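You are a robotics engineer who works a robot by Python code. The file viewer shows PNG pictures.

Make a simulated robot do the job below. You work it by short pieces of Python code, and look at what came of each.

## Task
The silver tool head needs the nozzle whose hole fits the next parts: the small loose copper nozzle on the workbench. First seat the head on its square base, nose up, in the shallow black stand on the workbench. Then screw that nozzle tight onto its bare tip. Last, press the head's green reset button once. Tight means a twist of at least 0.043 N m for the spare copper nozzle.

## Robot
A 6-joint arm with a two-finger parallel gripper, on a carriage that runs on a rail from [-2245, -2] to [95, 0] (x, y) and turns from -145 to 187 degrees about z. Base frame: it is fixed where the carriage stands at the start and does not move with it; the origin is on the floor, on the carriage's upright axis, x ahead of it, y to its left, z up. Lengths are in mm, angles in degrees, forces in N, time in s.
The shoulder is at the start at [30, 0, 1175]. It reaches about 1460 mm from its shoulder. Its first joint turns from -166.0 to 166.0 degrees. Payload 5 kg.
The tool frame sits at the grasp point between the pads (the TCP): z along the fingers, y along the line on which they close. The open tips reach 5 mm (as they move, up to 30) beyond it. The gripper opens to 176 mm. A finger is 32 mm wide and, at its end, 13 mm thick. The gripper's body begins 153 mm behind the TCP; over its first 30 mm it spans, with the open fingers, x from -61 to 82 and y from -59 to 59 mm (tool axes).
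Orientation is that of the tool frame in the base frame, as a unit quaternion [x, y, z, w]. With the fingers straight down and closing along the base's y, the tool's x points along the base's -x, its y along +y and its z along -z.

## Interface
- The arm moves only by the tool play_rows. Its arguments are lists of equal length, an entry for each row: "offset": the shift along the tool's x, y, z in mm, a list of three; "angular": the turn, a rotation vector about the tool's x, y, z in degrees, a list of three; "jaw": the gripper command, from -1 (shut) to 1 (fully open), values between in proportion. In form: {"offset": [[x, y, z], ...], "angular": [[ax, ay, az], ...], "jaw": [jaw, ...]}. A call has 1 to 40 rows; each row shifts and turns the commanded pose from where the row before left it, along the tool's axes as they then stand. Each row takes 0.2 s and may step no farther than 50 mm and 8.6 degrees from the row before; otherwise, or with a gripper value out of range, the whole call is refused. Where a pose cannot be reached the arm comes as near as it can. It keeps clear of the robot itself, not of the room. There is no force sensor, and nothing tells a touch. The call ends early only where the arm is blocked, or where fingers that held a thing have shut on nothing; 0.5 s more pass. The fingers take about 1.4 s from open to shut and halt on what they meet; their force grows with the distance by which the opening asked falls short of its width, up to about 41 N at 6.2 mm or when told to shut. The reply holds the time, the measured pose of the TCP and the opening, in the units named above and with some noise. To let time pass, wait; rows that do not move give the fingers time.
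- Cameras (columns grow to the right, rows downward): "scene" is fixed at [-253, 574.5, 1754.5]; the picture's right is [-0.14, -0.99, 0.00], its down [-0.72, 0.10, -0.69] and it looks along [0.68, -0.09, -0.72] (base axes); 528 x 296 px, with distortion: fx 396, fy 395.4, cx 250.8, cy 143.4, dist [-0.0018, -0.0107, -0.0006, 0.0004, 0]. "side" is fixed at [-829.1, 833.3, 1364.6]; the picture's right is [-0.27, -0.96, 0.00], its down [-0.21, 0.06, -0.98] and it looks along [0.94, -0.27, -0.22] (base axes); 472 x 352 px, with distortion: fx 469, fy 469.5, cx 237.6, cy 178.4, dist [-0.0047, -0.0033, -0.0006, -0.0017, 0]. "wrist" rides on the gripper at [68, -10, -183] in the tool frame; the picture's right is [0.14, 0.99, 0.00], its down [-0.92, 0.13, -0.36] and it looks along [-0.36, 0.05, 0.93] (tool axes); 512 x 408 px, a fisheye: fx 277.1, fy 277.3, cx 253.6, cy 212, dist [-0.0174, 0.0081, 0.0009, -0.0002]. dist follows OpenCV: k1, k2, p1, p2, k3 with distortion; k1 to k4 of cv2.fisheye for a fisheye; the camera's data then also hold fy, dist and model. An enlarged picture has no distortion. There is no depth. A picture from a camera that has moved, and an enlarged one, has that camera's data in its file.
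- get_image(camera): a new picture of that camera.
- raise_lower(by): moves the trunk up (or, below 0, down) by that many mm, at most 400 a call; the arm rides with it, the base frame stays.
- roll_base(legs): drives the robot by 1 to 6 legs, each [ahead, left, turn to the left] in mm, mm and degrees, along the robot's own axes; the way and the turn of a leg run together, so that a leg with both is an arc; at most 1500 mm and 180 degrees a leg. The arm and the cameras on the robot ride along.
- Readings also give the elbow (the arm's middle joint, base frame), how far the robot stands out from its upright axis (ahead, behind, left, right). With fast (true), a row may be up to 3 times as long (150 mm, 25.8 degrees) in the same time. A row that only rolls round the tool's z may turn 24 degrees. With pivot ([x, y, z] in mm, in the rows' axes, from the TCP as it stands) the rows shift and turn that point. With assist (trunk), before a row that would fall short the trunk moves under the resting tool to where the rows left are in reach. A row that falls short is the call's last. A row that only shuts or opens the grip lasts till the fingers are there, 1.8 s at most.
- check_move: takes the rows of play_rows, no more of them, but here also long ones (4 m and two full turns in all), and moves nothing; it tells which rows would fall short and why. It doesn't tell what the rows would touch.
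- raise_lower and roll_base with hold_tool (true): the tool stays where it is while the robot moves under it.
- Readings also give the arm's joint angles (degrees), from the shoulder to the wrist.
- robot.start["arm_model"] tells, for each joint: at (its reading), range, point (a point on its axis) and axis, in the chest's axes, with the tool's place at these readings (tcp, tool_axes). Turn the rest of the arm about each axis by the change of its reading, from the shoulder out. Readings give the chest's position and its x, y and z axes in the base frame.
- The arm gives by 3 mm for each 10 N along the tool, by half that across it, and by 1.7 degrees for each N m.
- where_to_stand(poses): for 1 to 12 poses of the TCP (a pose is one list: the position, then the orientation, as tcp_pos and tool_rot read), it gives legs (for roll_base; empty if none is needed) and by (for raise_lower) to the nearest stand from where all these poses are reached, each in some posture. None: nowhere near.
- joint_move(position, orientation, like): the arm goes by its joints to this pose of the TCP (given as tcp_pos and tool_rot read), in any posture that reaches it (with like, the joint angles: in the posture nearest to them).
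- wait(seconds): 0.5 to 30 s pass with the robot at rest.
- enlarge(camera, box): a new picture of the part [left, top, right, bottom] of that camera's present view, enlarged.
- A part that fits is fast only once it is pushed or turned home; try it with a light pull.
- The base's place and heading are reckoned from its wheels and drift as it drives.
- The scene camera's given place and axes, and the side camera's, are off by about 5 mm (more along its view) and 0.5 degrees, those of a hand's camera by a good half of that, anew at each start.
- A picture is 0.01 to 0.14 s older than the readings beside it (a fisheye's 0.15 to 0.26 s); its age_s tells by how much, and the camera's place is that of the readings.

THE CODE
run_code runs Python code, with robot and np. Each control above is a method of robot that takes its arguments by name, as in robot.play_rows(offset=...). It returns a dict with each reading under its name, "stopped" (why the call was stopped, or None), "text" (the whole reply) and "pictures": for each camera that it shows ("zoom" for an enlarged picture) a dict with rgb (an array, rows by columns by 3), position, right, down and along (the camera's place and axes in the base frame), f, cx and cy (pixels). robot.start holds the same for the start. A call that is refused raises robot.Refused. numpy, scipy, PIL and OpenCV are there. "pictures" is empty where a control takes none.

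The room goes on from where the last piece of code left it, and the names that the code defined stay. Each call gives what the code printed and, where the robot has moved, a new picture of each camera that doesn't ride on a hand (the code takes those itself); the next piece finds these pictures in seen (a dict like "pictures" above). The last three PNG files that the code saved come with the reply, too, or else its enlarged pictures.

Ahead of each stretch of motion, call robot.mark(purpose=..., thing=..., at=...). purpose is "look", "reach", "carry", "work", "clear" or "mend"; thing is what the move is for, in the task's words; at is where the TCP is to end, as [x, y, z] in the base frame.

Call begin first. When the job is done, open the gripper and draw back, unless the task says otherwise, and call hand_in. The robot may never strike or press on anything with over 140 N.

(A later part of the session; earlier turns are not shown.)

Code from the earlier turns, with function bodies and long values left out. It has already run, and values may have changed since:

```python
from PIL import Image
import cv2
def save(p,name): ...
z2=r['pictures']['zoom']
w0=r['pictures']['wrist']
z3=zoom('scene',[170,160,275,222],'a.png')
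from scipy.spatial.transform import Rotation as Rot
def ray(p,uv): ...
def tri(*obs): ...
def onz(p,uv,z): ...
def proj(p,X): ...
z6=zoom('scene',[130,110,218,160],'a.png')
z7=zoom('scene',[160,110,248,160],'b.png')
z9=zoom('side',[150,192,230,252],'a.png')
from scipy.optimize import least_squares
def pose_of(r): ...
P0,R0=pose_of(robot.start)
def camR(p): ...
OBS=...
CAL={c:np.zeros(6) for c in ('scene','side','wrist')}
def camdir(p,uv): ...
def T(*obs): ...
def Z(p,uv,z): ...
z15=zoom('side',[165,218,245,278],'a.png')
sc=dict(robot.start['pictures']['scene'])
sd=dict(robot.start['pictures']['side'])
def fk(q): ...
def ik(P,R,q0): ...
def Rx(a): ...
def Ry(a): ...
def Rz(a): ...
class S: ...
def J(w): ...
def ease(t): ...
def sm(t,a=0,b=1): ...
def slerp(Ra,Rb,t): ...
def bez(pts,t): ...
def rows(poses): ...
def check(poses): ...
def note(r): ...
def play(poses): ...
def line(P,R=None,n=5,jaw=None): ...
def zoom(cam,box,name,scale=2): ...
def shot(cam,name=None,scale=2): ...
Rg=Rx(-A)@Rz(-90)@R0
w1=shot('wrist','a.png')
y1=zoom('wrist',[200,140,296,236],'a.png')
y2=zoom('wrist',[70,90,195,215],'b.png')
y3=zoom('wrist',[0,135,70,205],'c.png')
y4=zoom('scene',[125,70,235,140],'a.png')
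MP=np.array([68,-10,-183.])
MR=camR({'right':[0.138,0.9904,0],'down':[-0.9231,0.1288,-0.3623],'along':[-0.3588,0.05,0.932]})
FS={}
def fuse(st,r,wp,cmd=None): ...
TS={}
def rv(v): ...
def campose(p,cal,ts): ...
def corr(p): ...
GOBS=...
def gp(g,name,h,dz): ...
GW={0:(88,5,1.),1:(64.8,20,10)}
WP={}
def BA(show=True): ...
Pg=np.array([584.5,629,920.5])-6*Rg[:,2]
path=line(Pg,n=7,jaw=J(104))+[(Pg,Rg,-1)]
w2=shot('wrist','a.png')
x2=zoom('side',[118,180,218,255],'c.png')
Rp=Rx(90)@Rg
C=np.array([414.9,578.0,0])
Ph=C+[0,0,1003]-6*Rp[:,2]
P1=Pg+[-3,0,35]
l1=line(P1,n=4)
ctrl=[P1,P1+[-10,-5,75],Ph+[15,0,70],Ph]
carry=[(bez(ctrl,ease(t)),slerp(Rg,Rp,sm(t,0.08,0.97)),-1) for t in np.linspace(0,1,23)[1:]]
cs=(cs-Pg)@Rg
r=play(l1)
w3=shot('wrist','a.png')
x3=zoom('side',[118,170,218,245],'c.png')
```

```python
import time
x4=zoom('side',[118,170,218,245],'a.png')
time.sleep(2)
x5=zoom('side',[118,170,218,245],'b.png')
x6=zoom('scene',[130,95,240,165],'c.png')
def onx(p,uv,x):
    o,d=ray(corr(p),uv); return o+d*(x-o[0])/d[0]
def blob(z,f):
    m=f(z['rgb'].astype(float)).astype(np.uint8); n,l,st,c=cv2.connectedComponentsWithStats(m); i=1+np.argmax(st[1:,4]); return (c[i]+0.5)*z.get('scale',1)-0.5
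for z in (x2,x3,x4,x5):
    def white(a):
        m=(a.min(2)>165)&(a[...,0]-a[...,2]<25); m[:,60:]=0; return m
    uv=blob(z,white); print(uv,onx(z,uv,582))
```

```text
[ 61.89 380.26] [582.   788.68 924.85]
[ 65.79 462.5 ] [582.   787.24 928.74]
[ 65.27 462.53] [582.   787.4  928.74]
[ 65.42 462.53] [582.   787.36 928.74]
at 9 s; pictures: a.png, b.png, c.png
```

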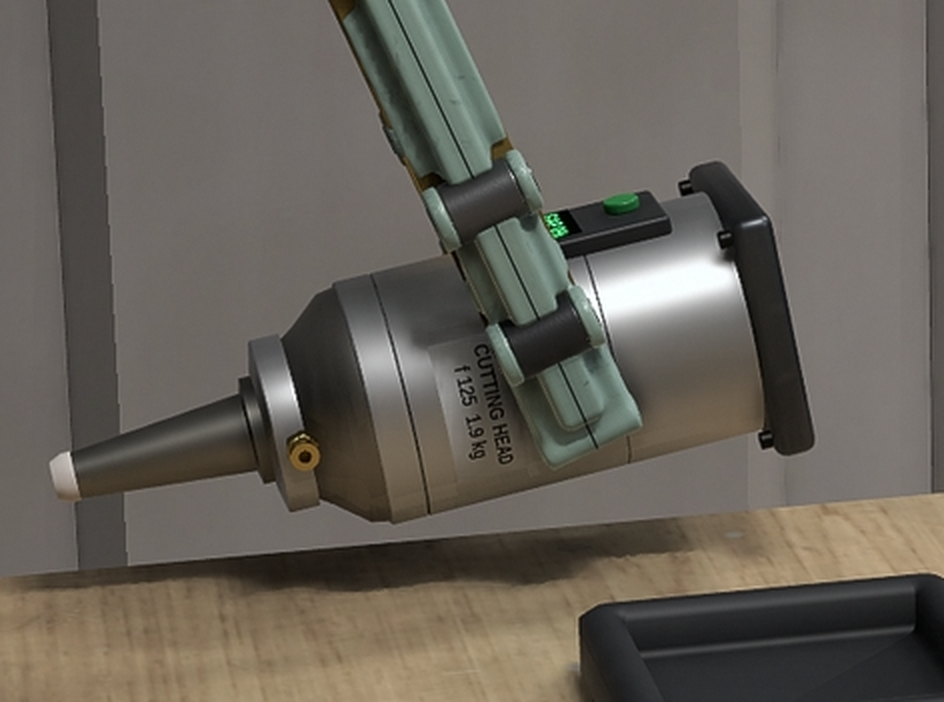

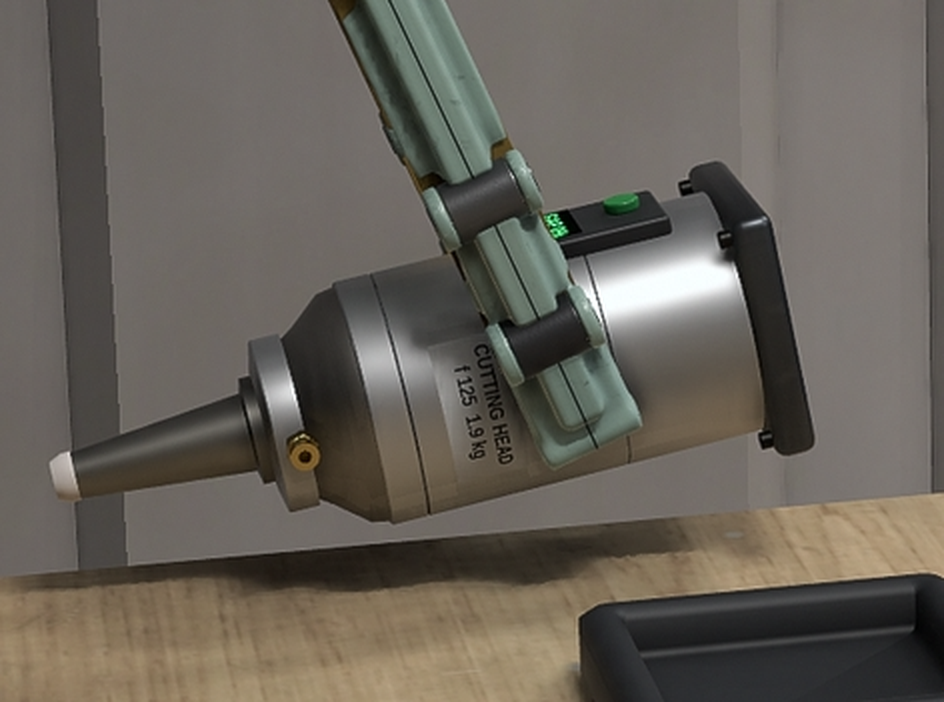

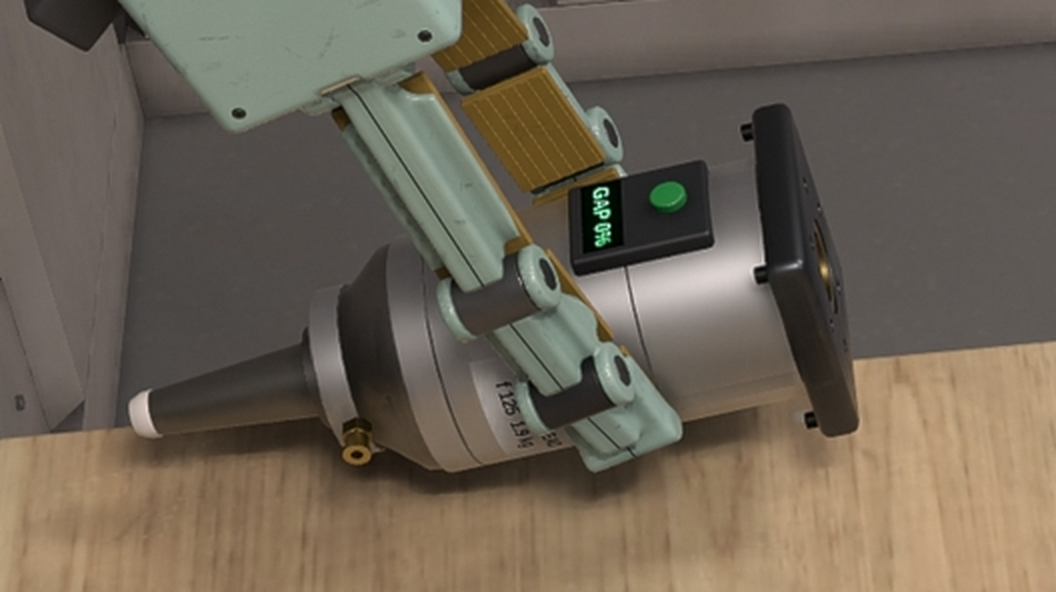

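```python
b3=T((z7,(686,520)),(z9,(564,443)))[0]; print(b3)
H0=np.array([584.45,551.0,920.6]); HR0=Rx(-90)   # head frame: z along nose, -y button
HM={k:HR0.T@(v-H0) for k,v in dict(btn=WP['btn'],b1=WP['bolt1'],b2=WP['bolt2'],b3=b3,brass=WP['brass']).items()}
HM['tip']=np.array([0,0,241.5]); print(HM)
def headfit(obs,P,R):
    def f(x):
        o=[]
        for n,p,uv in obs:
            a,d=ray(corr(p),uv); v=P+x[:3]+rv(x[3:])@R@HM[n]-a; o.append(v-d*(v@d))
        return np.concatenate(o)
    s=least_squares(f,np.zeros(6)); print('res',np.linalg.norm(s.fun.reshape(-1,3),axis=1))
    return P+s.x[:3],rv(s.x[3:])@R
Hp,Hr=headfit([('btn',x5,(621,199)),('b1',x5,(680,188)),('b2',x5,(719,240)),('b3',x5,(760,441)),('brass',x5,(306,458)),('btn',x6,(668,194)),('b1',x6,(742,132)),('b2',x6,(755,275)),('b3',x6,(806,421)),('brass',x6,(355,454)),('btn',w3,(479,564)),('b1',w3,(563,602)),('b2',w3,(383,579))],H0+[0,0,45],Rx(-101))
print(Hp,Rot.from_matrix(Hr).as_euler('xyz',degrees=True))
Pt,Rt=TS[3]; hp=Rt.T@(Hp-Pt); hr=Rt.T@Hr; print(hp,hr,hp+hr@[0,0,78])
ang=Rot.from_matrix(Hr).as_euler('xyz',degrees=True)[0]
Rp=Rx(-ang)@Rg
Ph=C+[0,0,926]-Rp@hp; print(Ph)
ctrl=[S.P,S.P+[-15,-5,55],Ph+[15,0,60],Ph]
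carry=[(bez(ctrl,ease(t)),slerp(Rg,Rp,sm(t,0.0,0.97)),-1) for t in np.linspace(0,1,29)[1:]]
check(carry+[(Ph-[0,0,42],Rp,-1)])
cs=np.array([hp+hr@[x,y,0] for x in (-42,42) for y in (-42,42)])
print([(round(float((cs@r.T+p)[:,0].min())),round(float((cs@r.T+p)[:,2].min()))) for p,r,_ in carry])
q=S.last['joint angles']
for p,r_,_ in carry[::3]+carry[-1:]: q=ik(p,r_,q); print(q)
```

```text
[549.41 567.43 884.85]
{'btn': array([ -0.03, -46.99,  42.14]), 'b1': array([ 35.47, -35.55,  16.99]), 'b2': array([-35.41, -35.47,  16.8 ]), 'b3': array([-35.04,  35.75,  16.43]), 'brass': array([-40.28,   0.71, 162.76]), 'tip': array([  0. ,   0. , 241.5])}
res [0.52 0.28 0.47 0.79 0.65 0.67 0.27 0.18 0.71 0.8  0.98 1.82 2.06]
[581.37 553.34 965.81] [-100.05   -0.12   -0.21]
[-74.37  -0.94  25.38] [[-0.    0.21  0.98]
 [ 1.    0.01  0.  ]
 [-0.01  0.98 -0.21]] [ 1.91 -0.71  9.07]
[ 415.84  568.57 1004.01]
rows 29 max step 42.0 5.5
every row is in reach
[(538, 924), (538, 924), (537, 923), (535, 923), (533, 923), (529, 924), (525, 924), (519, 925), (511, 926), (502, 928), (492, 930), (480, 932), (468, 933), (455, 935), (443, 937), (431, 938), (419, 938), (409, 939), (400, 938), (392, 937), (386, 936), (382, 935), (378, 933), (376, 931), (374, 929), (373, 928), (373, 926), (373, 926)]
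[-53.81  52.42   0.    77.07 -13.48  68.79 150.74]
[-52.8   49.4    0.    81.58 -10.92  62.42 149.01]
[-50.72  43.8    0.    90.59  -4.53  49.96 143.78]
[-47.71  37.27   0.   102.79  10.51  33.93 129.29]
[-43.91  32.15   0.   116.34  53.22  22.19  85.61]
[-39.71  31.1    0.   128.94 105.36  31.74  29.96]
[-35.93  35.62   0.   138.22 122.31  52.93   6.26]
[-33.42  43.66   0.   142.79 125.32  72.23  -5.64]
[-32.34  50.31   0.   143.69 124.39  83.99 -11.86]
[-32.18  52.18   0.   143.63 123.97  86.72 -13.36]
[-32.18  52.18   0.   143.63 123.97  86.72 -13.36]
at 9 s; pictures: scene, side
```

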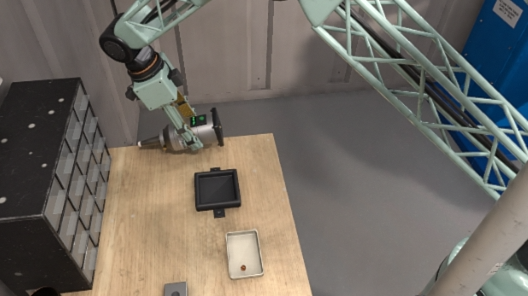

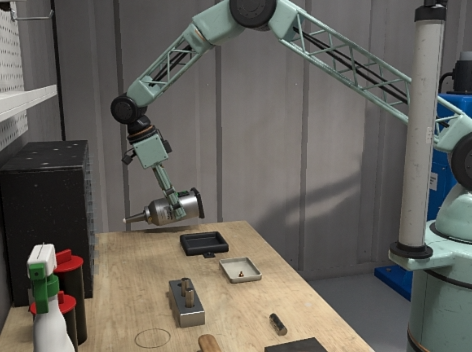

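```python
robot.mark(purpose='carry',thing='silver tool head',at=(Ph-[0,0,40]).tolist())
r=play(carry)
w4=shot('wrist','a.png'); fuse(S.n,r,w4)
def zat(cam,X,w,name,h=None):
    base={'scene':sc,'side':sd}.get(cam)
    if base is None: base=shot('wrist')
    u,v=proj(corr(base),X)[0]; H,W=base['rgb'].shape[:2]
    h=h or (w if cam=='wrist' else w*H/W)
    l=np.clip(u-w/2,0,W-w); t=np.clip(v-h/2,0,H-h)
    return zoom(cam,[l,t,l+w,t+h],name)
x7=zat('scene',C+[-10,0,925],110,'b.png')
x8=zat('side',C+[-20,0,925],80,'c.png')
```

```text
st 4 t 15.1 stopped None pos [ 415.5  568.3 1003.6] err [-0.34 -0.27 -0.41] rot err [-0.28 -0.15  0.19] w 82.0 q [-32.2, 52.0, 0.0, 143.7, 124.0, 86.3, -13.4]
fuse [ 415.79  568.96 1003.82] [array([-0.29, -0.66, -0.22]), array([0.86, 1.48, 0.52]), array([-0.58, -0.82, -0.3 ])] [array([ 0.04, -0.  ,  0.03]), array([ 0.01, -0.02,  0.03]), array([-0.04,  0.02, -0.07])]
at 15 s; pictures: scene, side, a.png, b.png, c.png
```

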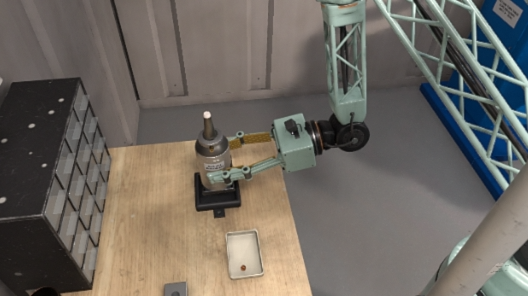

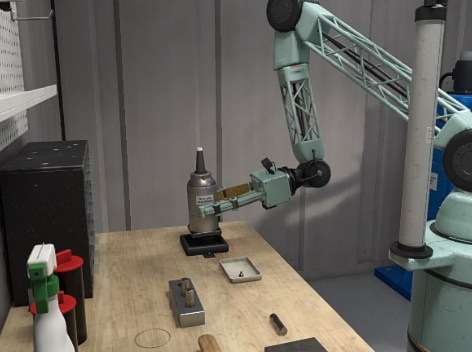

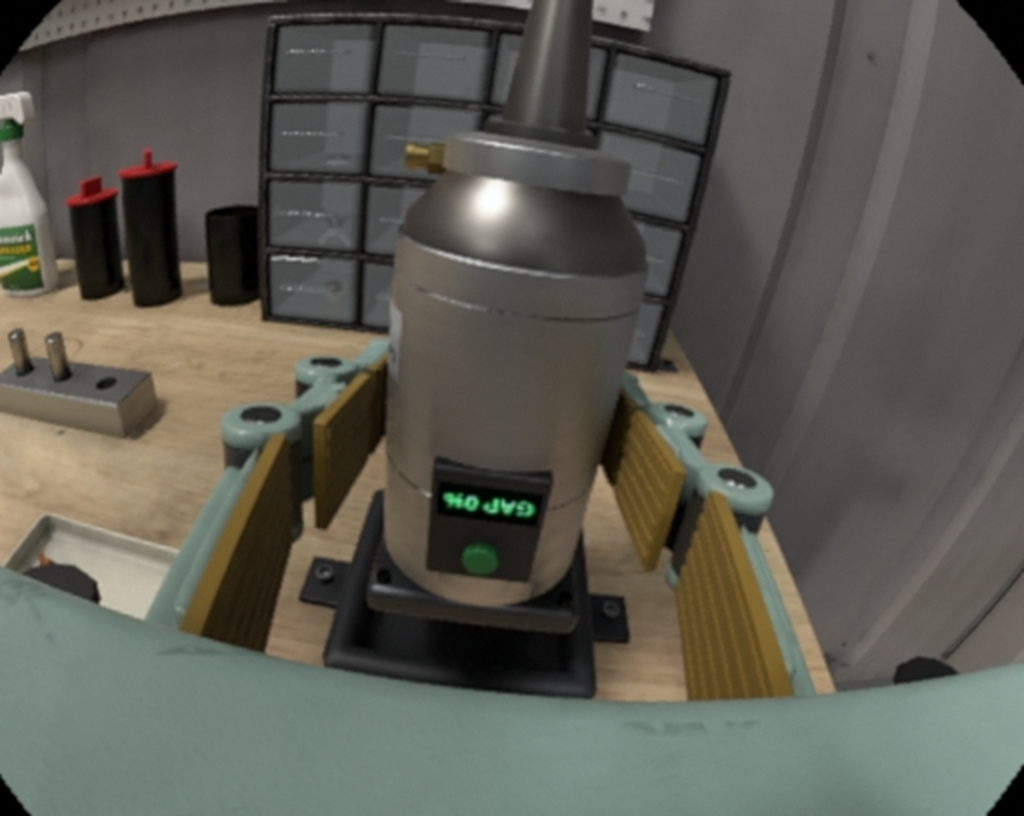

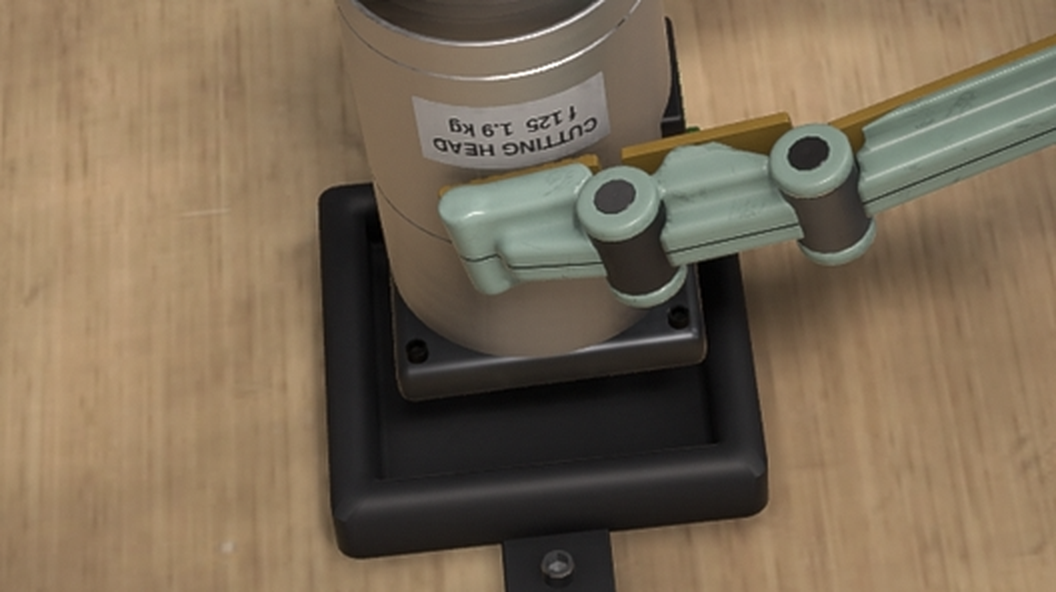

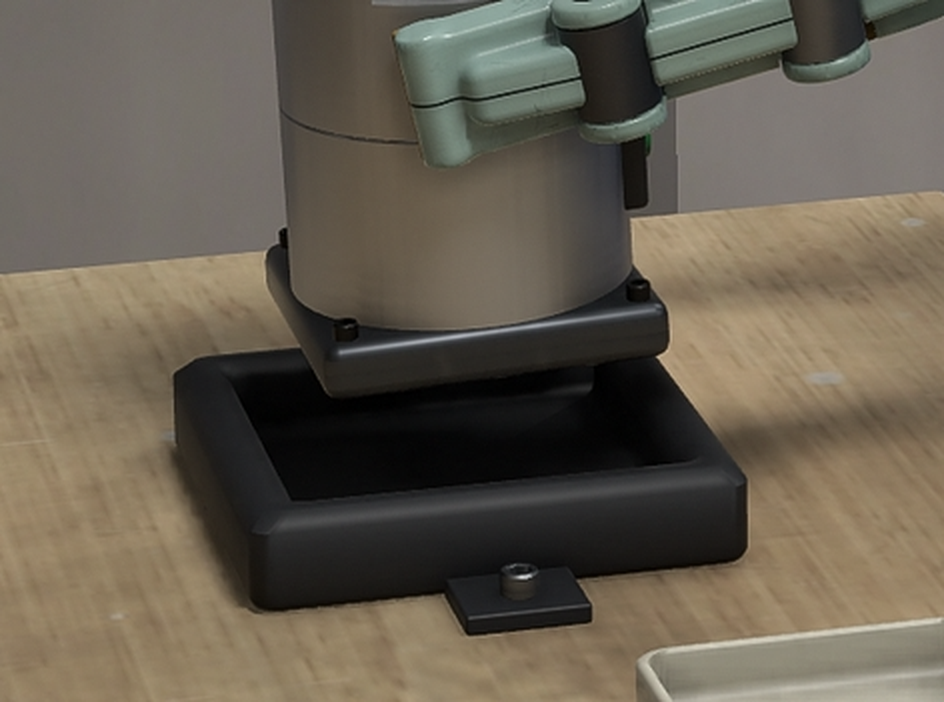

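```python
x9=zat('scene',C+[-10,0,1135],88,'a.png')
x10=zat('side',C+[-10,0,1125],79,'b.png')
x11=zoom('wrist',[145,190,325,370],'c.png')
```

```text
at 15 s; pictures: a.png, b.png, c.png
```

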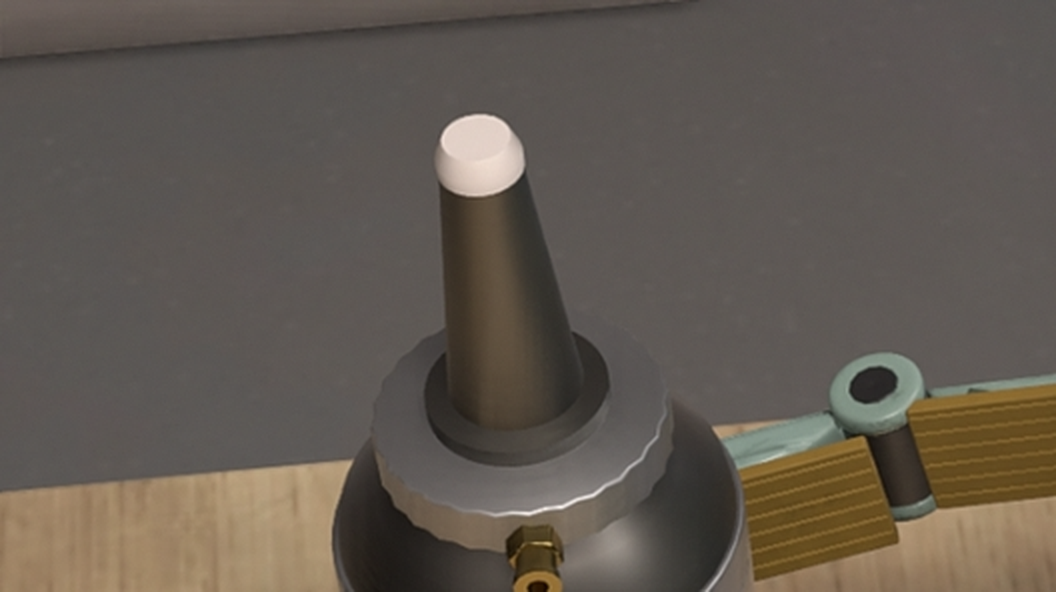

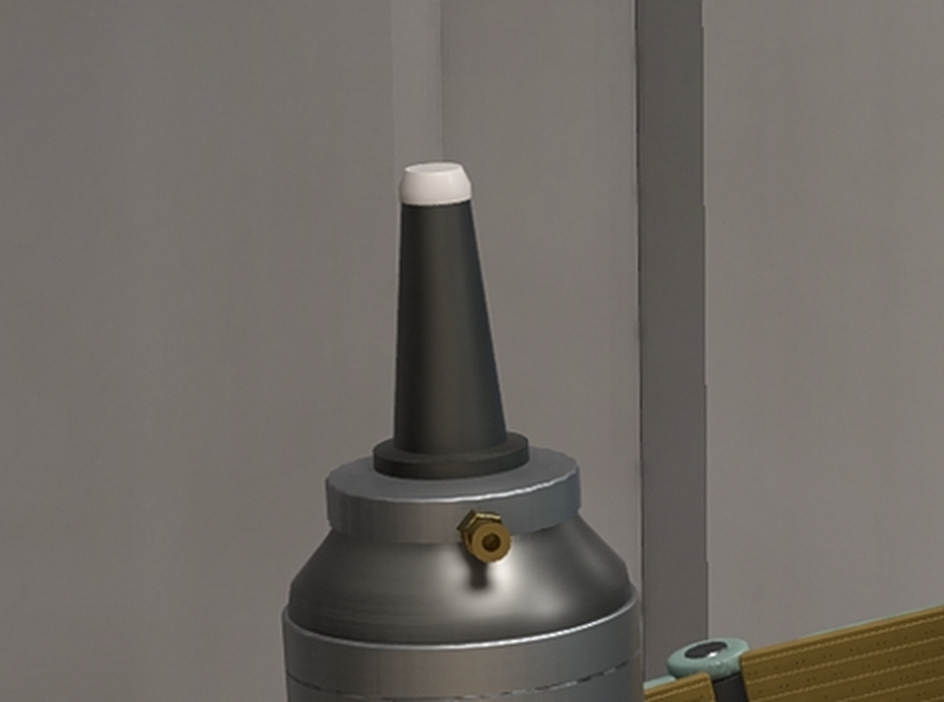

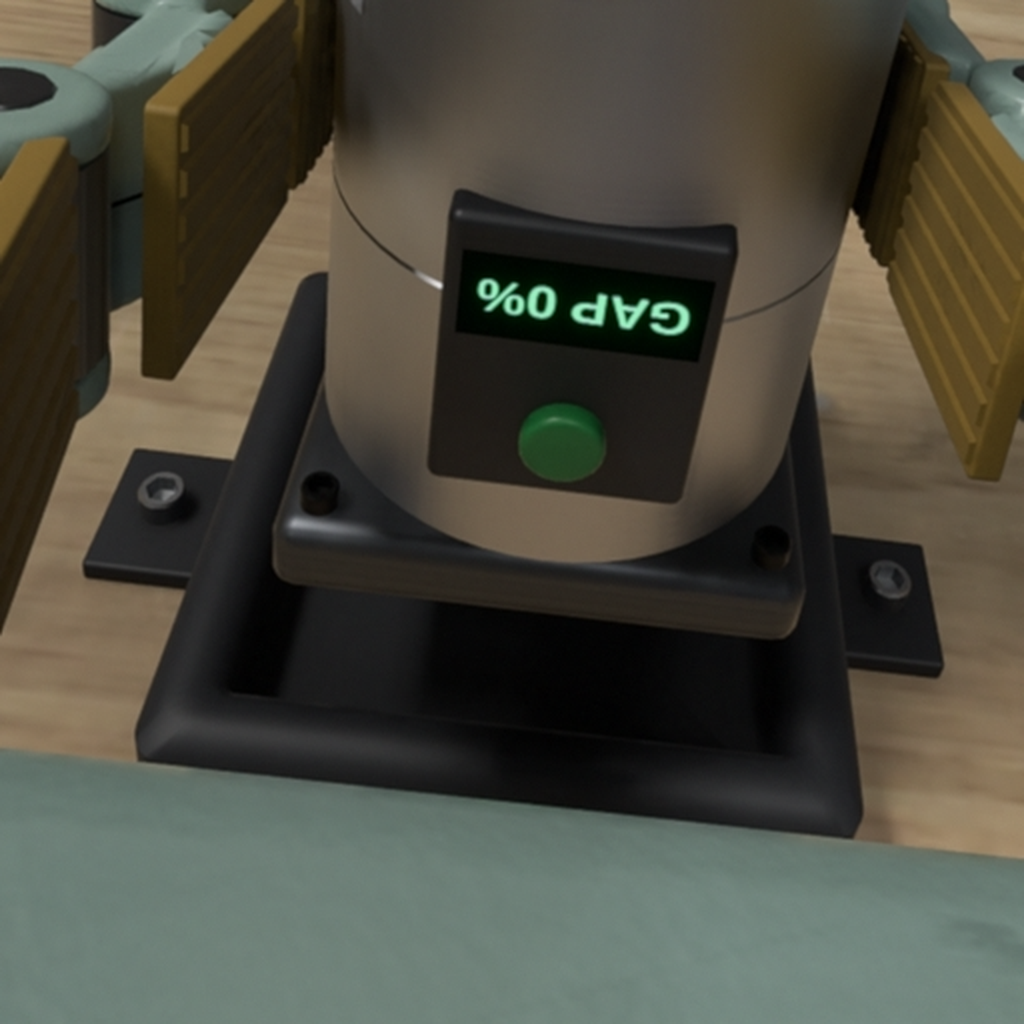

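```python
OBS['scrN']+= [(x11,(161,491)),(x7,(557,564)),(x8,(519,571))]; OBS['scrF'].append((x11,(889,581)))
OBS['tip4']=[(x9,(476,137)),(x10,(433,167))]
OBS['b2_4']=[(x7,(678,314)),(x8,(638,282)),(x11,(320,488))]
OBS['b3_4']=[(x7,(416,348)),(x8,(345,322))]
OBS['br4']=[(x9,(537,587)),(x10,(491,542))]
BA()
Hp,Hr=headfit([('tip',x9,(476,137)),('tip',x10,(433,167)),('b2',x7,(678,314)),('b2',x8,(638,282)),('b2',x11,(320,488)),('b3',x7,(416,348)),('b3',x8,(345,322)),('brass',x9,(537,587)),('brass',x10,(491,542)),('b1',x11,(773,542)),('btn',x11,(561,450))],C+[0,0,926],np.eye(3))
print(Hp,Rot.from_matrix(Hr).as_euler('xyz',degrees=True))
def overlay(p,segs,name,gamma=0.55):
    s=p.get('scale',1); im=cv2.resize(p['rgb'],None,fx=s,fy=s,interpolation=cv2.INTER_CUBIC); im=(255*(im/255.)**gamma).astype(np.uint8)
    q=corr(p)
    for pts,col in segs:
        cv2.polylines(im,[np.round(proj(q,np.array(pts))*16).astype(np.int32)],True,col,1,cv2.LINE_AA,4)
    Image.fromarray(im).save(name)
C=(WP['scrN']+WP['scrF'])/2; C[2]=0; print(C)
def sq(h,z): return [C+[a*h,b*h,z] for a,b in ((1,1),(1,-1),(-1,-1),(-1,1))]
segs=[(sq(45,886.6),(255,0,0)),(sq(45,902),(0,255,0)),(sq(60,878.6),(0,128,255))]
overlay(y2,segs,'a.png'); overlay(z3,segs,'b.png'); overlay(z15,segs,'c.png')
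```

```text
cost 49.173154502772825 355
scene [ 0.18 -1.79  4.37  0.34 -0.19 -0.26] [1.51 2.07 1.51 0.11 0.08 0.06]
side [ 2.07 -0.38 -2.14 -0.02 -0.02  0.12] [1.8  1.86 2.2  0.07 0.07 0.07]
wrist [ 4.05  0.94 -1.81  0.23 -0.11 -0.25] [0.3  0.39 0.56 0.09 0.07 0.05]
g [ 17.24  17.26 -44.85  18.34 -94.67  15.84] {0: array([88.68,  3.96]), 1: array([65.19, 19.81])}
[[ 0.03  0.16 -0.04  0.02 -0.   -0.02]
 [ 0.03  0.07  0.2  -0.02  0.01 -0.05]
 [-0.    0.   -0.    0.   -0.   -0.  ]
 [ 0.   -0.   -0.    0.   -0.    0.  ]
 [-0.09 -0.17 -0.18 -0.   -0.   -0.  ]]
[(('tr4', 'wrist', 0), np.float64(3.1)), (('tr2', 'wrist', 0), np.float64(2.8)), (('m+', 'wrist', 1), np.float64(2.8)), (('tr3', 'wrist', 0), np.float64(2.7)), (('blk1', 'wrist', 0), np.float64(2.1))]
noz [181.18 534.34 898.91] [0.72 0.61 0.69]
scrN [340.89 578.41 890.68] [0.51 0.51 0.59]
scrF [488.64 578.5  890.37] [0.42 0.49 0.62]
btn [584.49 593.57 968.74] [0.45 0.48 0.61]
spot [476.42 466.74 879.67] [0.47 0.49 0.69]
spot2 [365.24 668.28 879.81] [0.58 0.58 0.67]
brass [544.29 714.23 921.04] [1.2  0.64 1.03]
blk1 [154.05 664.05 909.43] [0.8  0.69 0.77]
blk2 [154.16 712.3  909.13] [0.79 0.71 0.78]
tr1 [272.41 565.   895.34] [0.63 0.57 0.66]
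tr2 [271.83 491.23 895.27] [0.64 0.58 0.68]
tr3 [157.81 491.61 895.18] [0.75 0.63 0.71]
tr4 [157.79 565.49 894.71] [0.75 0.66 0.72]
bolt1 [620.   568.4  957.31] [0.52 0.53 0.68]
bolt2 [549.09 568.23 957.21] [0.48 0.51 0.63]
tip4 [ 415.85  584.54 1167.24] [1.23 0.55 0.8 ]
b2_4 [380.46 539.79 943.89] [0.5  0.51 0.61]
b3_4 [380.14 610.59 940.98] [0.96 0.57 0.89]
br4 [ 375.06  581.28 1088.14] [1.08 0.55 0.81]
res [0.41 0.23 0.38 0.1  0.19 0.19 0.22 0.25 0.58 0.26 0.36]
[415.49 574.72 925.86] [-2.3   0.    0.61]
[414.76 578.45   0.  ]
at 15 s; pictures: a.png, b.png, c.png
```

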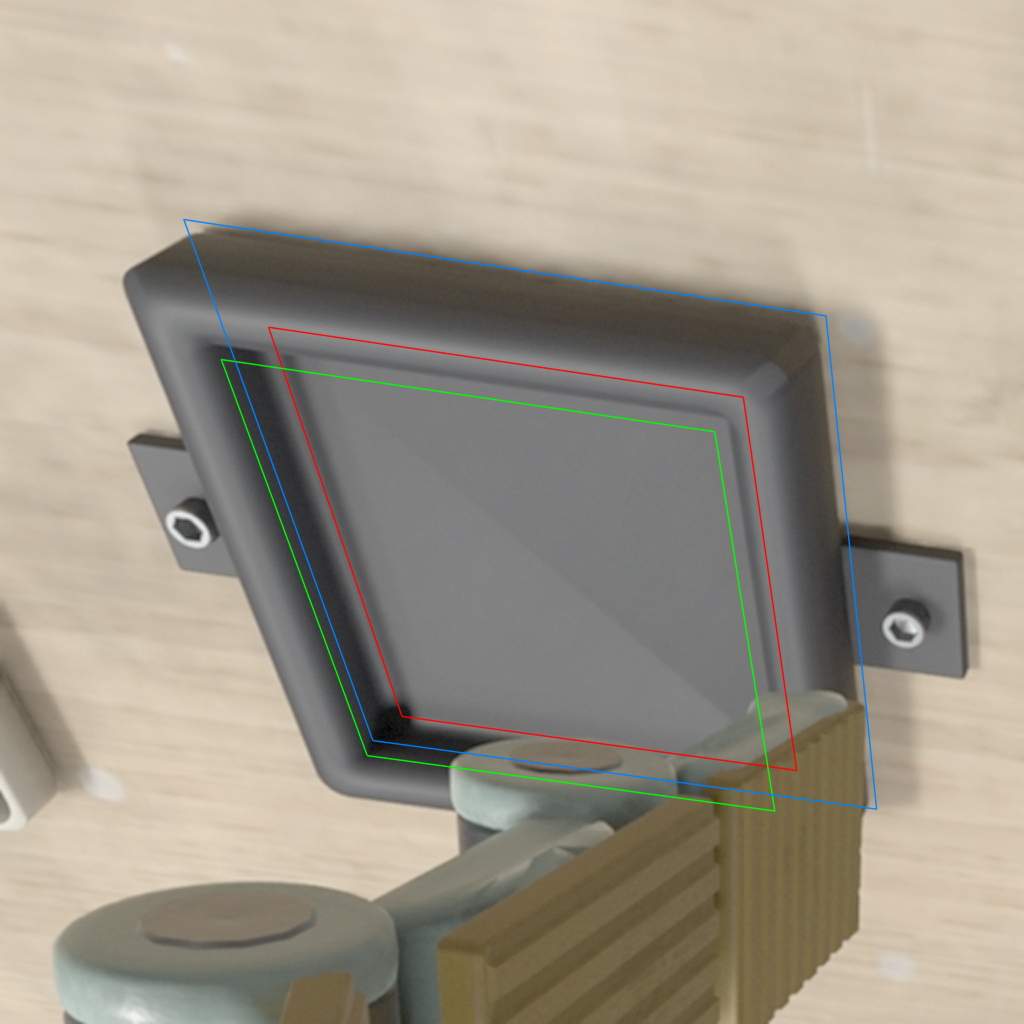

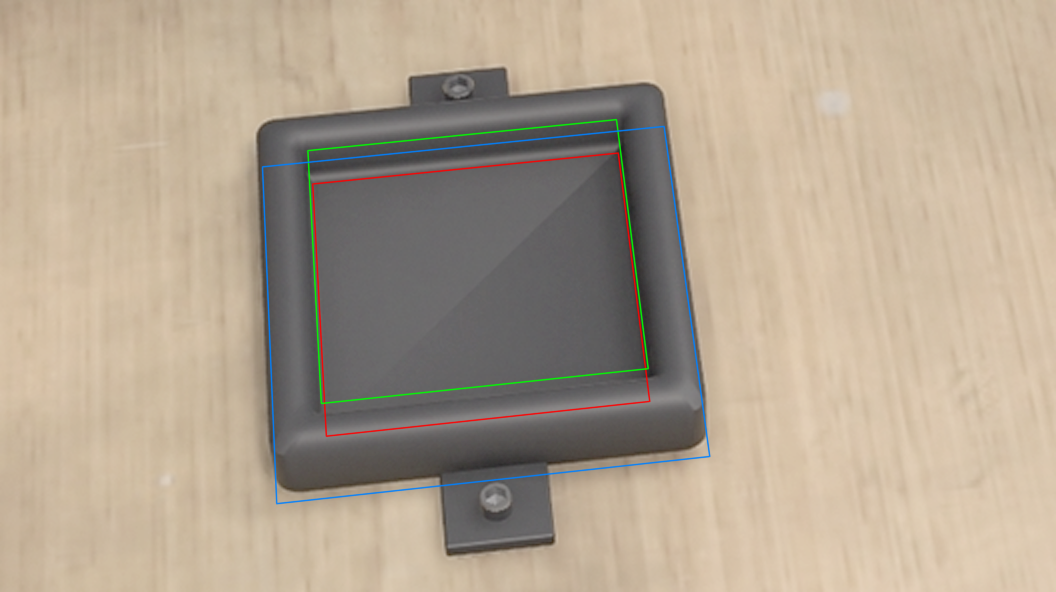

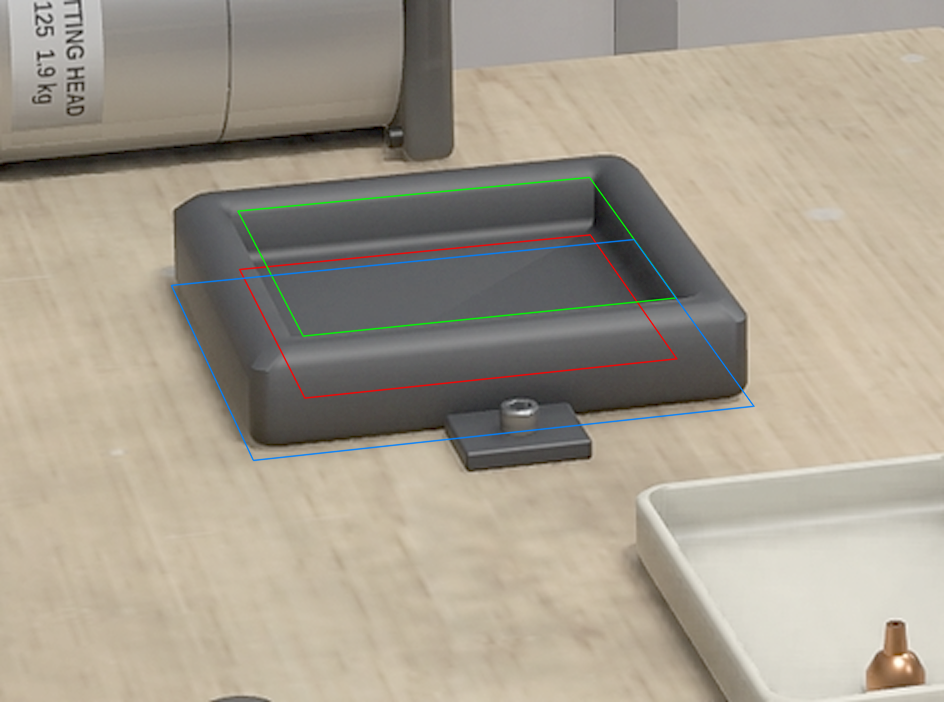

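```python
dR=Hr.T
Rp=dR@S.R
Pp=C+[0,0,886.5]+dR@(S.P-Hp); print(Pp)
robot.mark(purpose='carry',thing='silver tool head',at=Pp.tolist())
path=[]
for t in np.linspace(0,1,10)[1:]:
    k=sm(t,0,0.45); p=S.P+(Pp-S.P)*[k,k,ease(t)]; path.append((p,slerp(S.R,Rp,k),-1))
r=play(path)
w5=shot('wrist'); fuse(S.n,r,w5)
v1=zat('scene',C+[-10,0,905],100,'a.png')
v2=zat('side',C+[-20,0,915],80,'b.png')
v3=zoom('wrist',[145,190,325,370],'c.png')
```

```text
[415.05 569.17 964.34]
st 5 t 17.0 stopped None pos [415.6 569.3 967.4] err [0.55 0.13 3.06] rot err [-0.16 -0.02 -0.02] w 82.0 q [-32.3, 58.2, 0.0, 142.5, 124.1, 91.7, -17.3]
fuse [415.18 569.82 966.69] [array([ 0.42, -0.52,  0.71]), array([-0.21,  0.91, -0.46]), array([-0.21, -0.39, -0.25])] [array([ 0.  ,  0.03, -0.05]), array([-0.  , -0.04,  0.02]), array([0.  , 0.01, 0.03])]
at 17 s; pictures: scene, side, a.png, b.png, c.png
```

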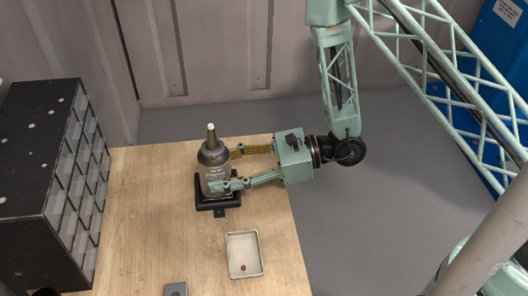

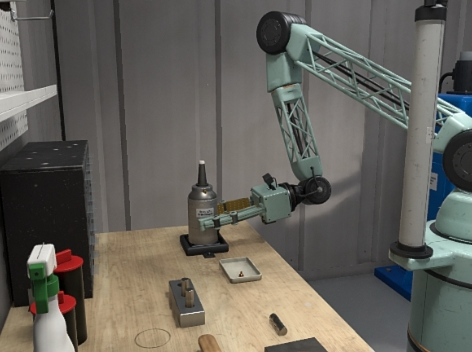

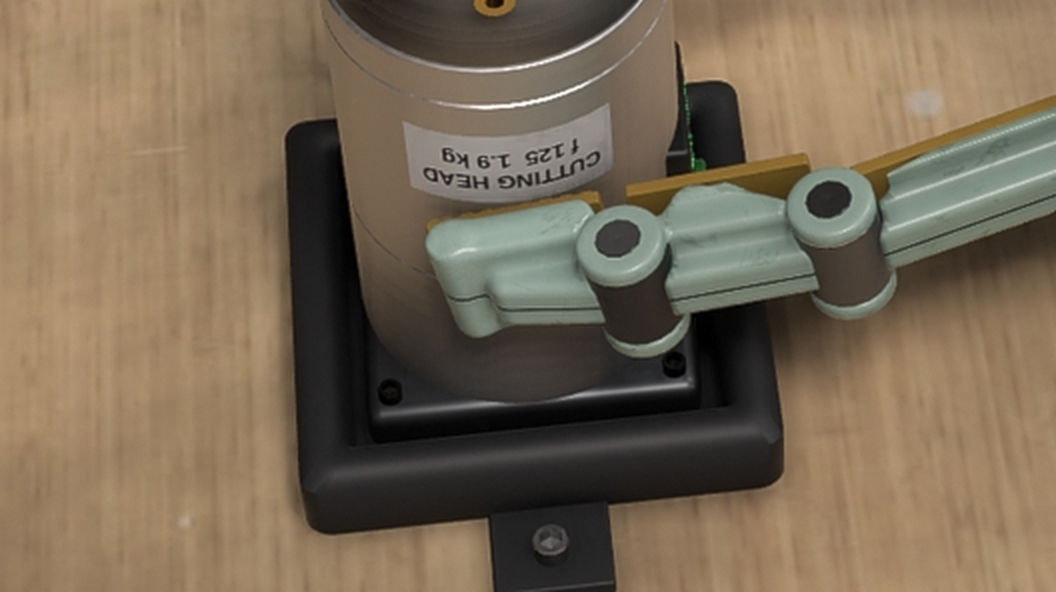

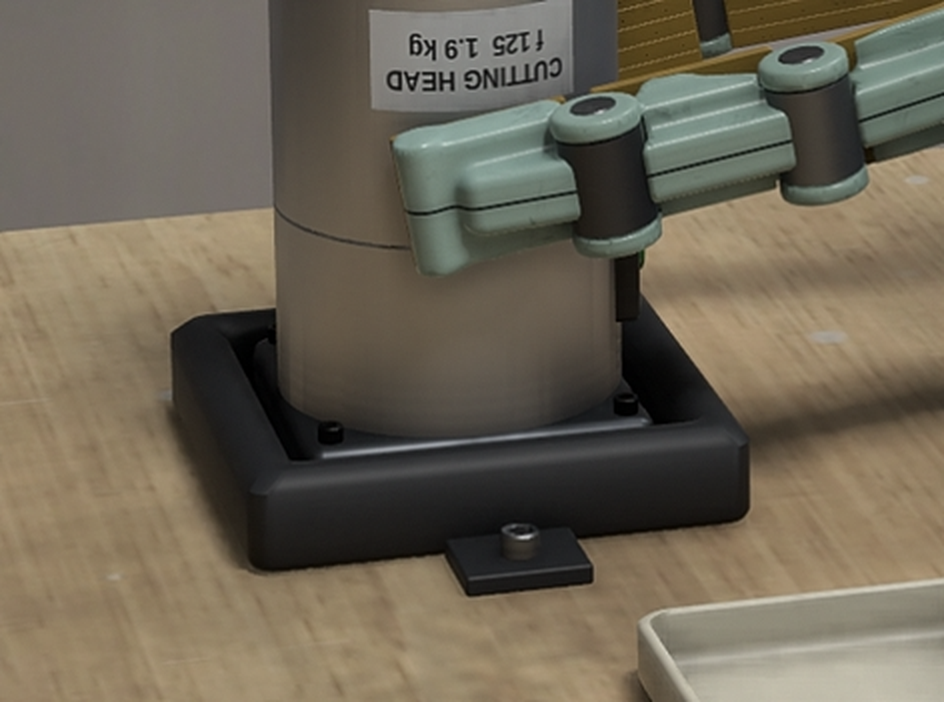

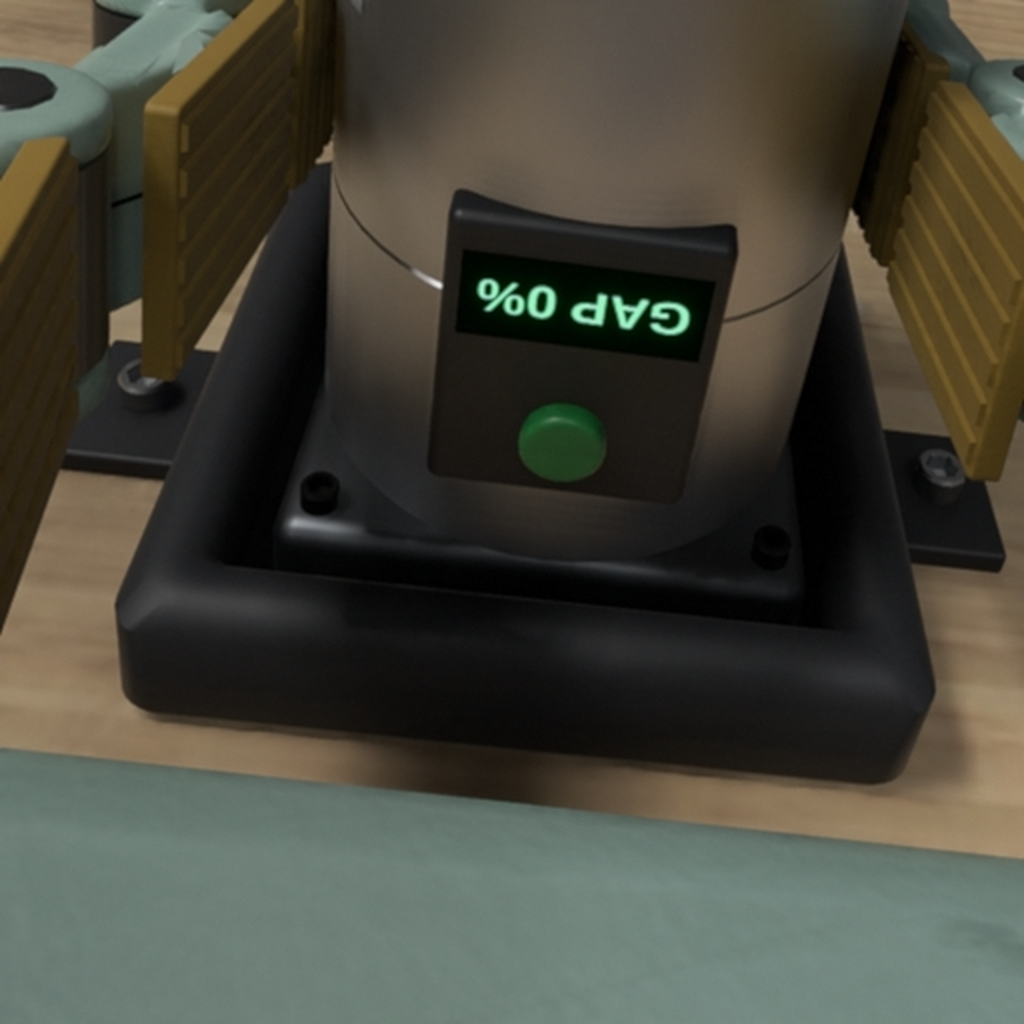

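```python
def tipz(w): return 29-95+np.sqrt(95**2-(w/2-24.4)**2)
def handpts(w):
    h=w/2; t=tipz(w); pts=[]
    for s in (1,-1):
        for x in (-17,0,17):
            for z in np.linspace(t-95,t,12): pts+= [(x,s*h,z),(x,s*(h+(13 if z>t-12 else 29)),z)]
            for k in np.linspace(0,1,6): pts+=[(x,s*(h*(1-k)+24*k),(t-95)*(1-k)-155*k),(x,s*((h+29)*(1-k)+55*k),(t-95)*(1-k)-155*k)]
    for x in np.linspace(-61,100,8):
        for y in np.linspace(-60,60,5):
            for z in (-153,-190,-235): pts.append((x,y,z))
    return np.array(pts)
def clear_head(p,R,w):
    X=handpts(w)@R.T+p; rr=np.linalg.norm(X[:,:2]-C[:2],axis=1)
    d=[np.hypot(np.maximum(rr-a,0),np.maximum(X[:,2]-zt,0)) for a,zt in ((41,1035),(28,1060),(12,1131))]
    return round(float(np.min(d)),1), round(float(X[:,2].min()))
N=np.array([181.2,534.3,0])
Pn=N+[0,0,882+28+45]
P5,R5=S.P.copy(),S.R.copy()
ctrl=[P5,P5+[0,-90,25],P5+[0,-135,60],np.array([230,470,1040]),Pn+[0,0,70],Pn]
Rv=Rz(-90)@R0
path=[(P5,R5,J(116))]
for t in np.linspace(0,1,25)[1:]:
    e=ease(t); R=Rz(90*sm(t,0.3,0.97))@slerp(R5,Rv,sm(t,0,0.72)); w=116 if t<0.5 else 24
    path.append((bez(ctrl,e),R,J(w)))
q=S.last['joint angles']
for p,R,j in path: q=ik(p,R,q); print(p,q,clear_head(p,R,116))
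check(path)
```

```text
[415.05 569.17 964.34] [-32.27  58.56   0.   142.43 124.06  92.01 -17.49] (16.6, 930)
[415.05 567.25 964.88] [-32.15  58.     0.   142.69 124.18  91.07 -17.26] (16.6, 933)
[415.04 561.64 966.5 ] [-31.81  56.38   0.   143.39 124.49  88.34 -16.59] (16.6, 940)
[414.95 552.71 969.23] [-31.37  53.79   0.   144.34 124.93  83.98 -15.4 ] (16.6, 947)
[414.54 541.14 973.08] [-31.02  50.31   0.   145.32 125.4   78.1  -13.6 ] (17.7, 949)
[413.29 527.82 978.01] [-30.97  46.11   0.   146.11 125.74  70.85 -11.06] (20.3, 953)
[410.34 513.85 983.91] [-31.48  41.42   0.   146.52 125.76  62.45  -7.67] (24.1, 957)
[404.64 500.41 990.55] [-32.78  36.55   0.   146.48 125.2   53.18  -3.27] (28.3, 963)
[395.13 488.72 997.58] [-34.85  31.91   0.   145.73 122.61  43.32   2.7 ] (31.2, 969)
[ 381.05  479.81 1004.55] [-37.48  27.96   0.   144.02 115.06  33.65  11.77] (31.1, 976)
[ 362.22  474.46 1010.95] [-40.9   24.99   0.   141.83 101.06  25.59  25.78] (29.8, 982)
[ 339.23  473.02 1016.21] [-45.15  23.02   0.   139.5   79.63  20.44  46.09] (25.8, 988)
[ 313.37  475.39 1019.83] [-50.08  21.97   0.   137.29  54.46  18.88  69.27] (21.8, 993)
[ 286.49  481.04 1021.37] [-55.37  21.68   0.   135.32  33.15  20.    87.82] (31.3, 995)
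[ 260.58  489.06 1020.55] [-60.57  21.97   0.   133.67  18.42  22.02  99.  ] (49.7, 996)
[ 237.42  498.35 1017.29] [-65.22  22.66   0.   132.41   8.82  23.71 104.23] (65.8, 993)
[ 218.27  507.77 1011.7 ] [-68.92  23.55   0.   131.61   2.89  24.49 104.94] (88.3, 988)
[ 203.69  516.33 1004.16] [-71.37  24.5    0.   131.24   0.15  24.26 101.7 ] (111.3, 981)
[193.53 523.33 995.2 ] [-72.64  25.49   0.   131.12   0.    23.4   95.39] (131.9, 972)
[187.15 528.44 985.55] [-73.43  26.51   0.   131.06   0.    22.43  89.17] (141.1, 963)
[183.61 531.69 976.05] [-73.88  27.49   0.   131.1    0.    21.42  83.59] (148.9, 953)
[181.95 533.42 967.54] [-74.1   28.33   0.   131.19   0.    20.48  79.02] (151.8, 945)
[181.35 534.12 960.8 ] [-74.18  28.98   0.   131.31   0.    19.71  75.8 ] (152.3, 938)
[181.21 534.29 956.49] [-74.19  29.39   0.   131.4    0.    19.21  74.28] (151.7, 934)
[181.2 534.3 955. ] [-74.19  29.54   0.   131.44   0.    19.03  74.2 ] (151.0, 932)
rows 25 max step 27.5 9.3
would fall short: row 12, 13, 14, 15, 16, 17, 18, 19, 20, 21, 22, 23, 24, 25 (row 12: the arm would meet the robot's body; short by 17.0 mm and 6.0 degrees; the last pose is in reach with the trunk moved by 100.0 mm; with assist the robot looks for a place from which the rows are in reach)
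at 17 s; pictures: scene, side
```

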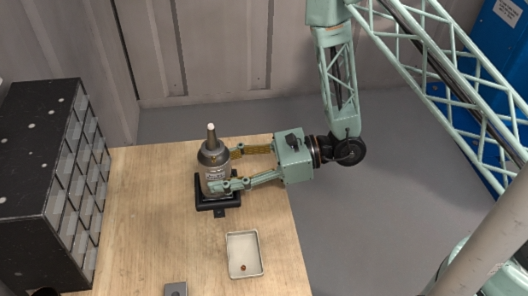

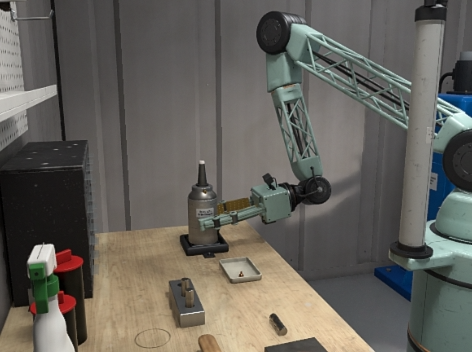

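```python
def PQ(P,R): return [round(float(v),4) for v in list(P)+list(Rot.from_matrix(R).as_quat())]
for P,R in [(Pn,R0),(Pn-[0,0,45],R0),(Pn-[0,0,45],Rz(180)@R0),(Pn+[0,0,200],R0),(C+[0,0,1160],R0)]:
    print(P,robot.where_to_stand(poses=[PQ(P,R)])['text'].replace('\n',' | '))
for n in (11,12,13): check(path[:n])
print('pole',T((sd,(413,250)),(sc,(455,296))))
v4=zoom('side',[300,0,472,352],'a.png')
```

```text
[181.2 534.3 955. ] legs: [] | by: 100.0
[181.2 534.3 910. ] legs: [] | by: 100.0
[181.2 534.3 910. ] legs: [] | by: 100.0
[ 181.2  534.3 1155. ] legs: [[0.0, 0.0, 30.0]] | by: 0.0
[ 414.76  578.45 1160.  ] legs: [] | by: 200.0
rows 11 max step 20.6 8.0
every row is in reach
rows 12 max step 23.6 8.6
would fall short: row 12 (row 12: the arm would meet the robot's body; short by 17.0 mm and 6.0 degrees; the last pose is in reach with the trunk moved by 50.0 mm; with assist the robot looks for a place from which the rows are in reach)
rows 13 max step 26.2 9.1
would fall short: row 12, 13 (row 12: the arm would meet the robot's body; short by 17.0 mm and 6.0 degrees; the last pose is in reach with the trunk moved by 100.0 mm; with assist the robot looks for a place from which the rows are in reach)
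pole (array([ 31.41, 143.51, 970.14]), [19.3, 19.3])
at 17 s; pictures: scene, side, a.png
```

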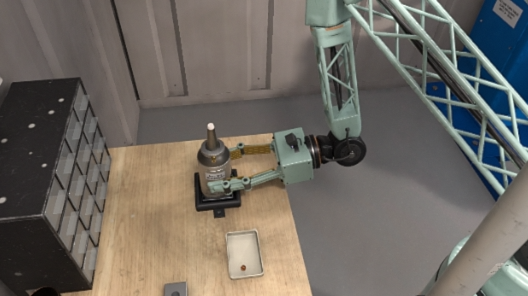

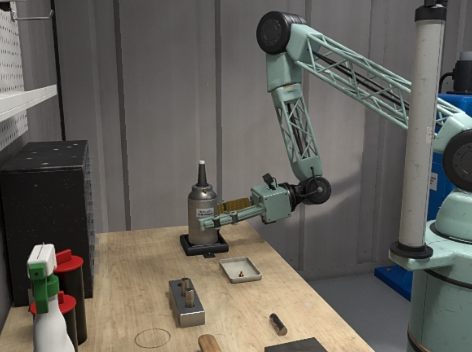

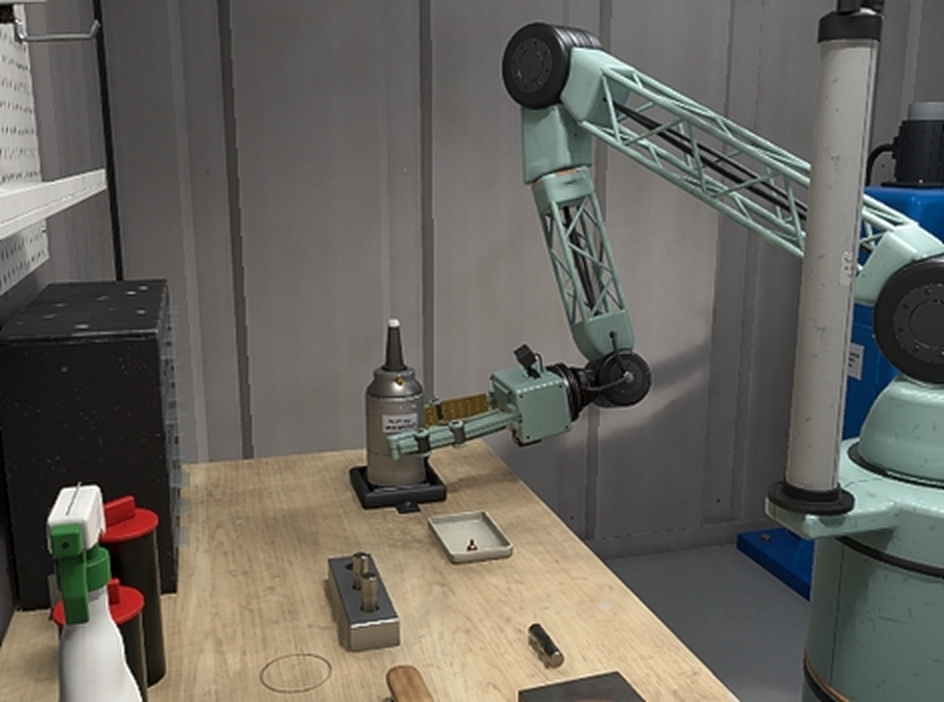

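```python
for j1 in (-35,-42,-48,-54,-60,-66,-74):
    out=[]
    for j2 in (20,24,28,31,34,37,40):
        P,R=fk([j1,j2,0,110,0,70-j2,0])
        r_=robot.where_to_stand(poses=[PQ(P,R)]); out.append((j2,'ok' if (r_.get('legs')==[] and r_.get('by')==0) else 'X'))
    print(j1,out)
for dz in (200,):
    for P in (Pn,Pn-[0,0,45],Pn+[0,0,100],C+[0,0,1160],C+[0,0,1190],C+[0,0,1230],C+[-60,0,1200]):
        print(P,ik(P-[0,0,dz],R0,[-60,30,0,110,0,40,60]))
```

```text
-35 [(20, 'ok'), (24, 'ok'), (28, 'ok'), (31, 'ok'), (34, 'ok'), (37, 'ok'), (40, 'ok')]
-42 [(20, 'ok'), (24, 'ok'), (28, 'ok'), (31, 'ok'), (34, 'ok'), (37, 'ok'), (40, 'ok')]
-48 [(20, 'X'), (24, 'X'), (28, 'X'), (31, 'ok'), (34, 'ok'), (37, 'ok'), (40, 'ok')]
-54 [(20, 'X'), (24, 'X'), (28, 'X'), (31, 'X'), (34, 'ok'), (37, 'ok'), (40, 'ok')]
-60 [(20, 'X'), (24, 'X'), (28, 'X'), (31, 'X'), (34, 'ok'), (37, 'ok'), (40, 'ok')]
-66 [(20, 'X'), (24, 'X'), (28, 'X'), (31, 'X'), (34, 'ok'), (37, 'ok'), (40, 'ok')]
-74 [(20, 'X'), (24, 'X'), (28, 'X'), (31, 'X'), (34, 'X'), (37, 'ok'), (40, 'ok')]
[181.2 534.3 955. ] [-74.19  49.84   0.   132.01   0.03  -1.84  74.18]
[181.2 534.3 910. ] [-74.19  54.51   0.   130.93   0.01  -5.43  74.19]
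[ 181.2  534.3 1055. ] [-74.19  39.44   0.   132.83  -0.     7.73  74.21]
[ 414.76  578.45 1160.  ] [-56.37  35.85   0.   113.61   0.    30.55  56.37]
[ 414.76  578.45 1190.  ] [-56.37  33.69   0.   112.84   0.    33.47  56.37]
[ 414.76  578.45 1230.  ] [-56.37  30.96   0.   111.56   0.    37.48  56.37]
[ 354.76  578.45 1200.  ] [-60.68  31.2    0.   116.66   0.    32.15  60.69]
at 17 s; pictures: scene, side
```

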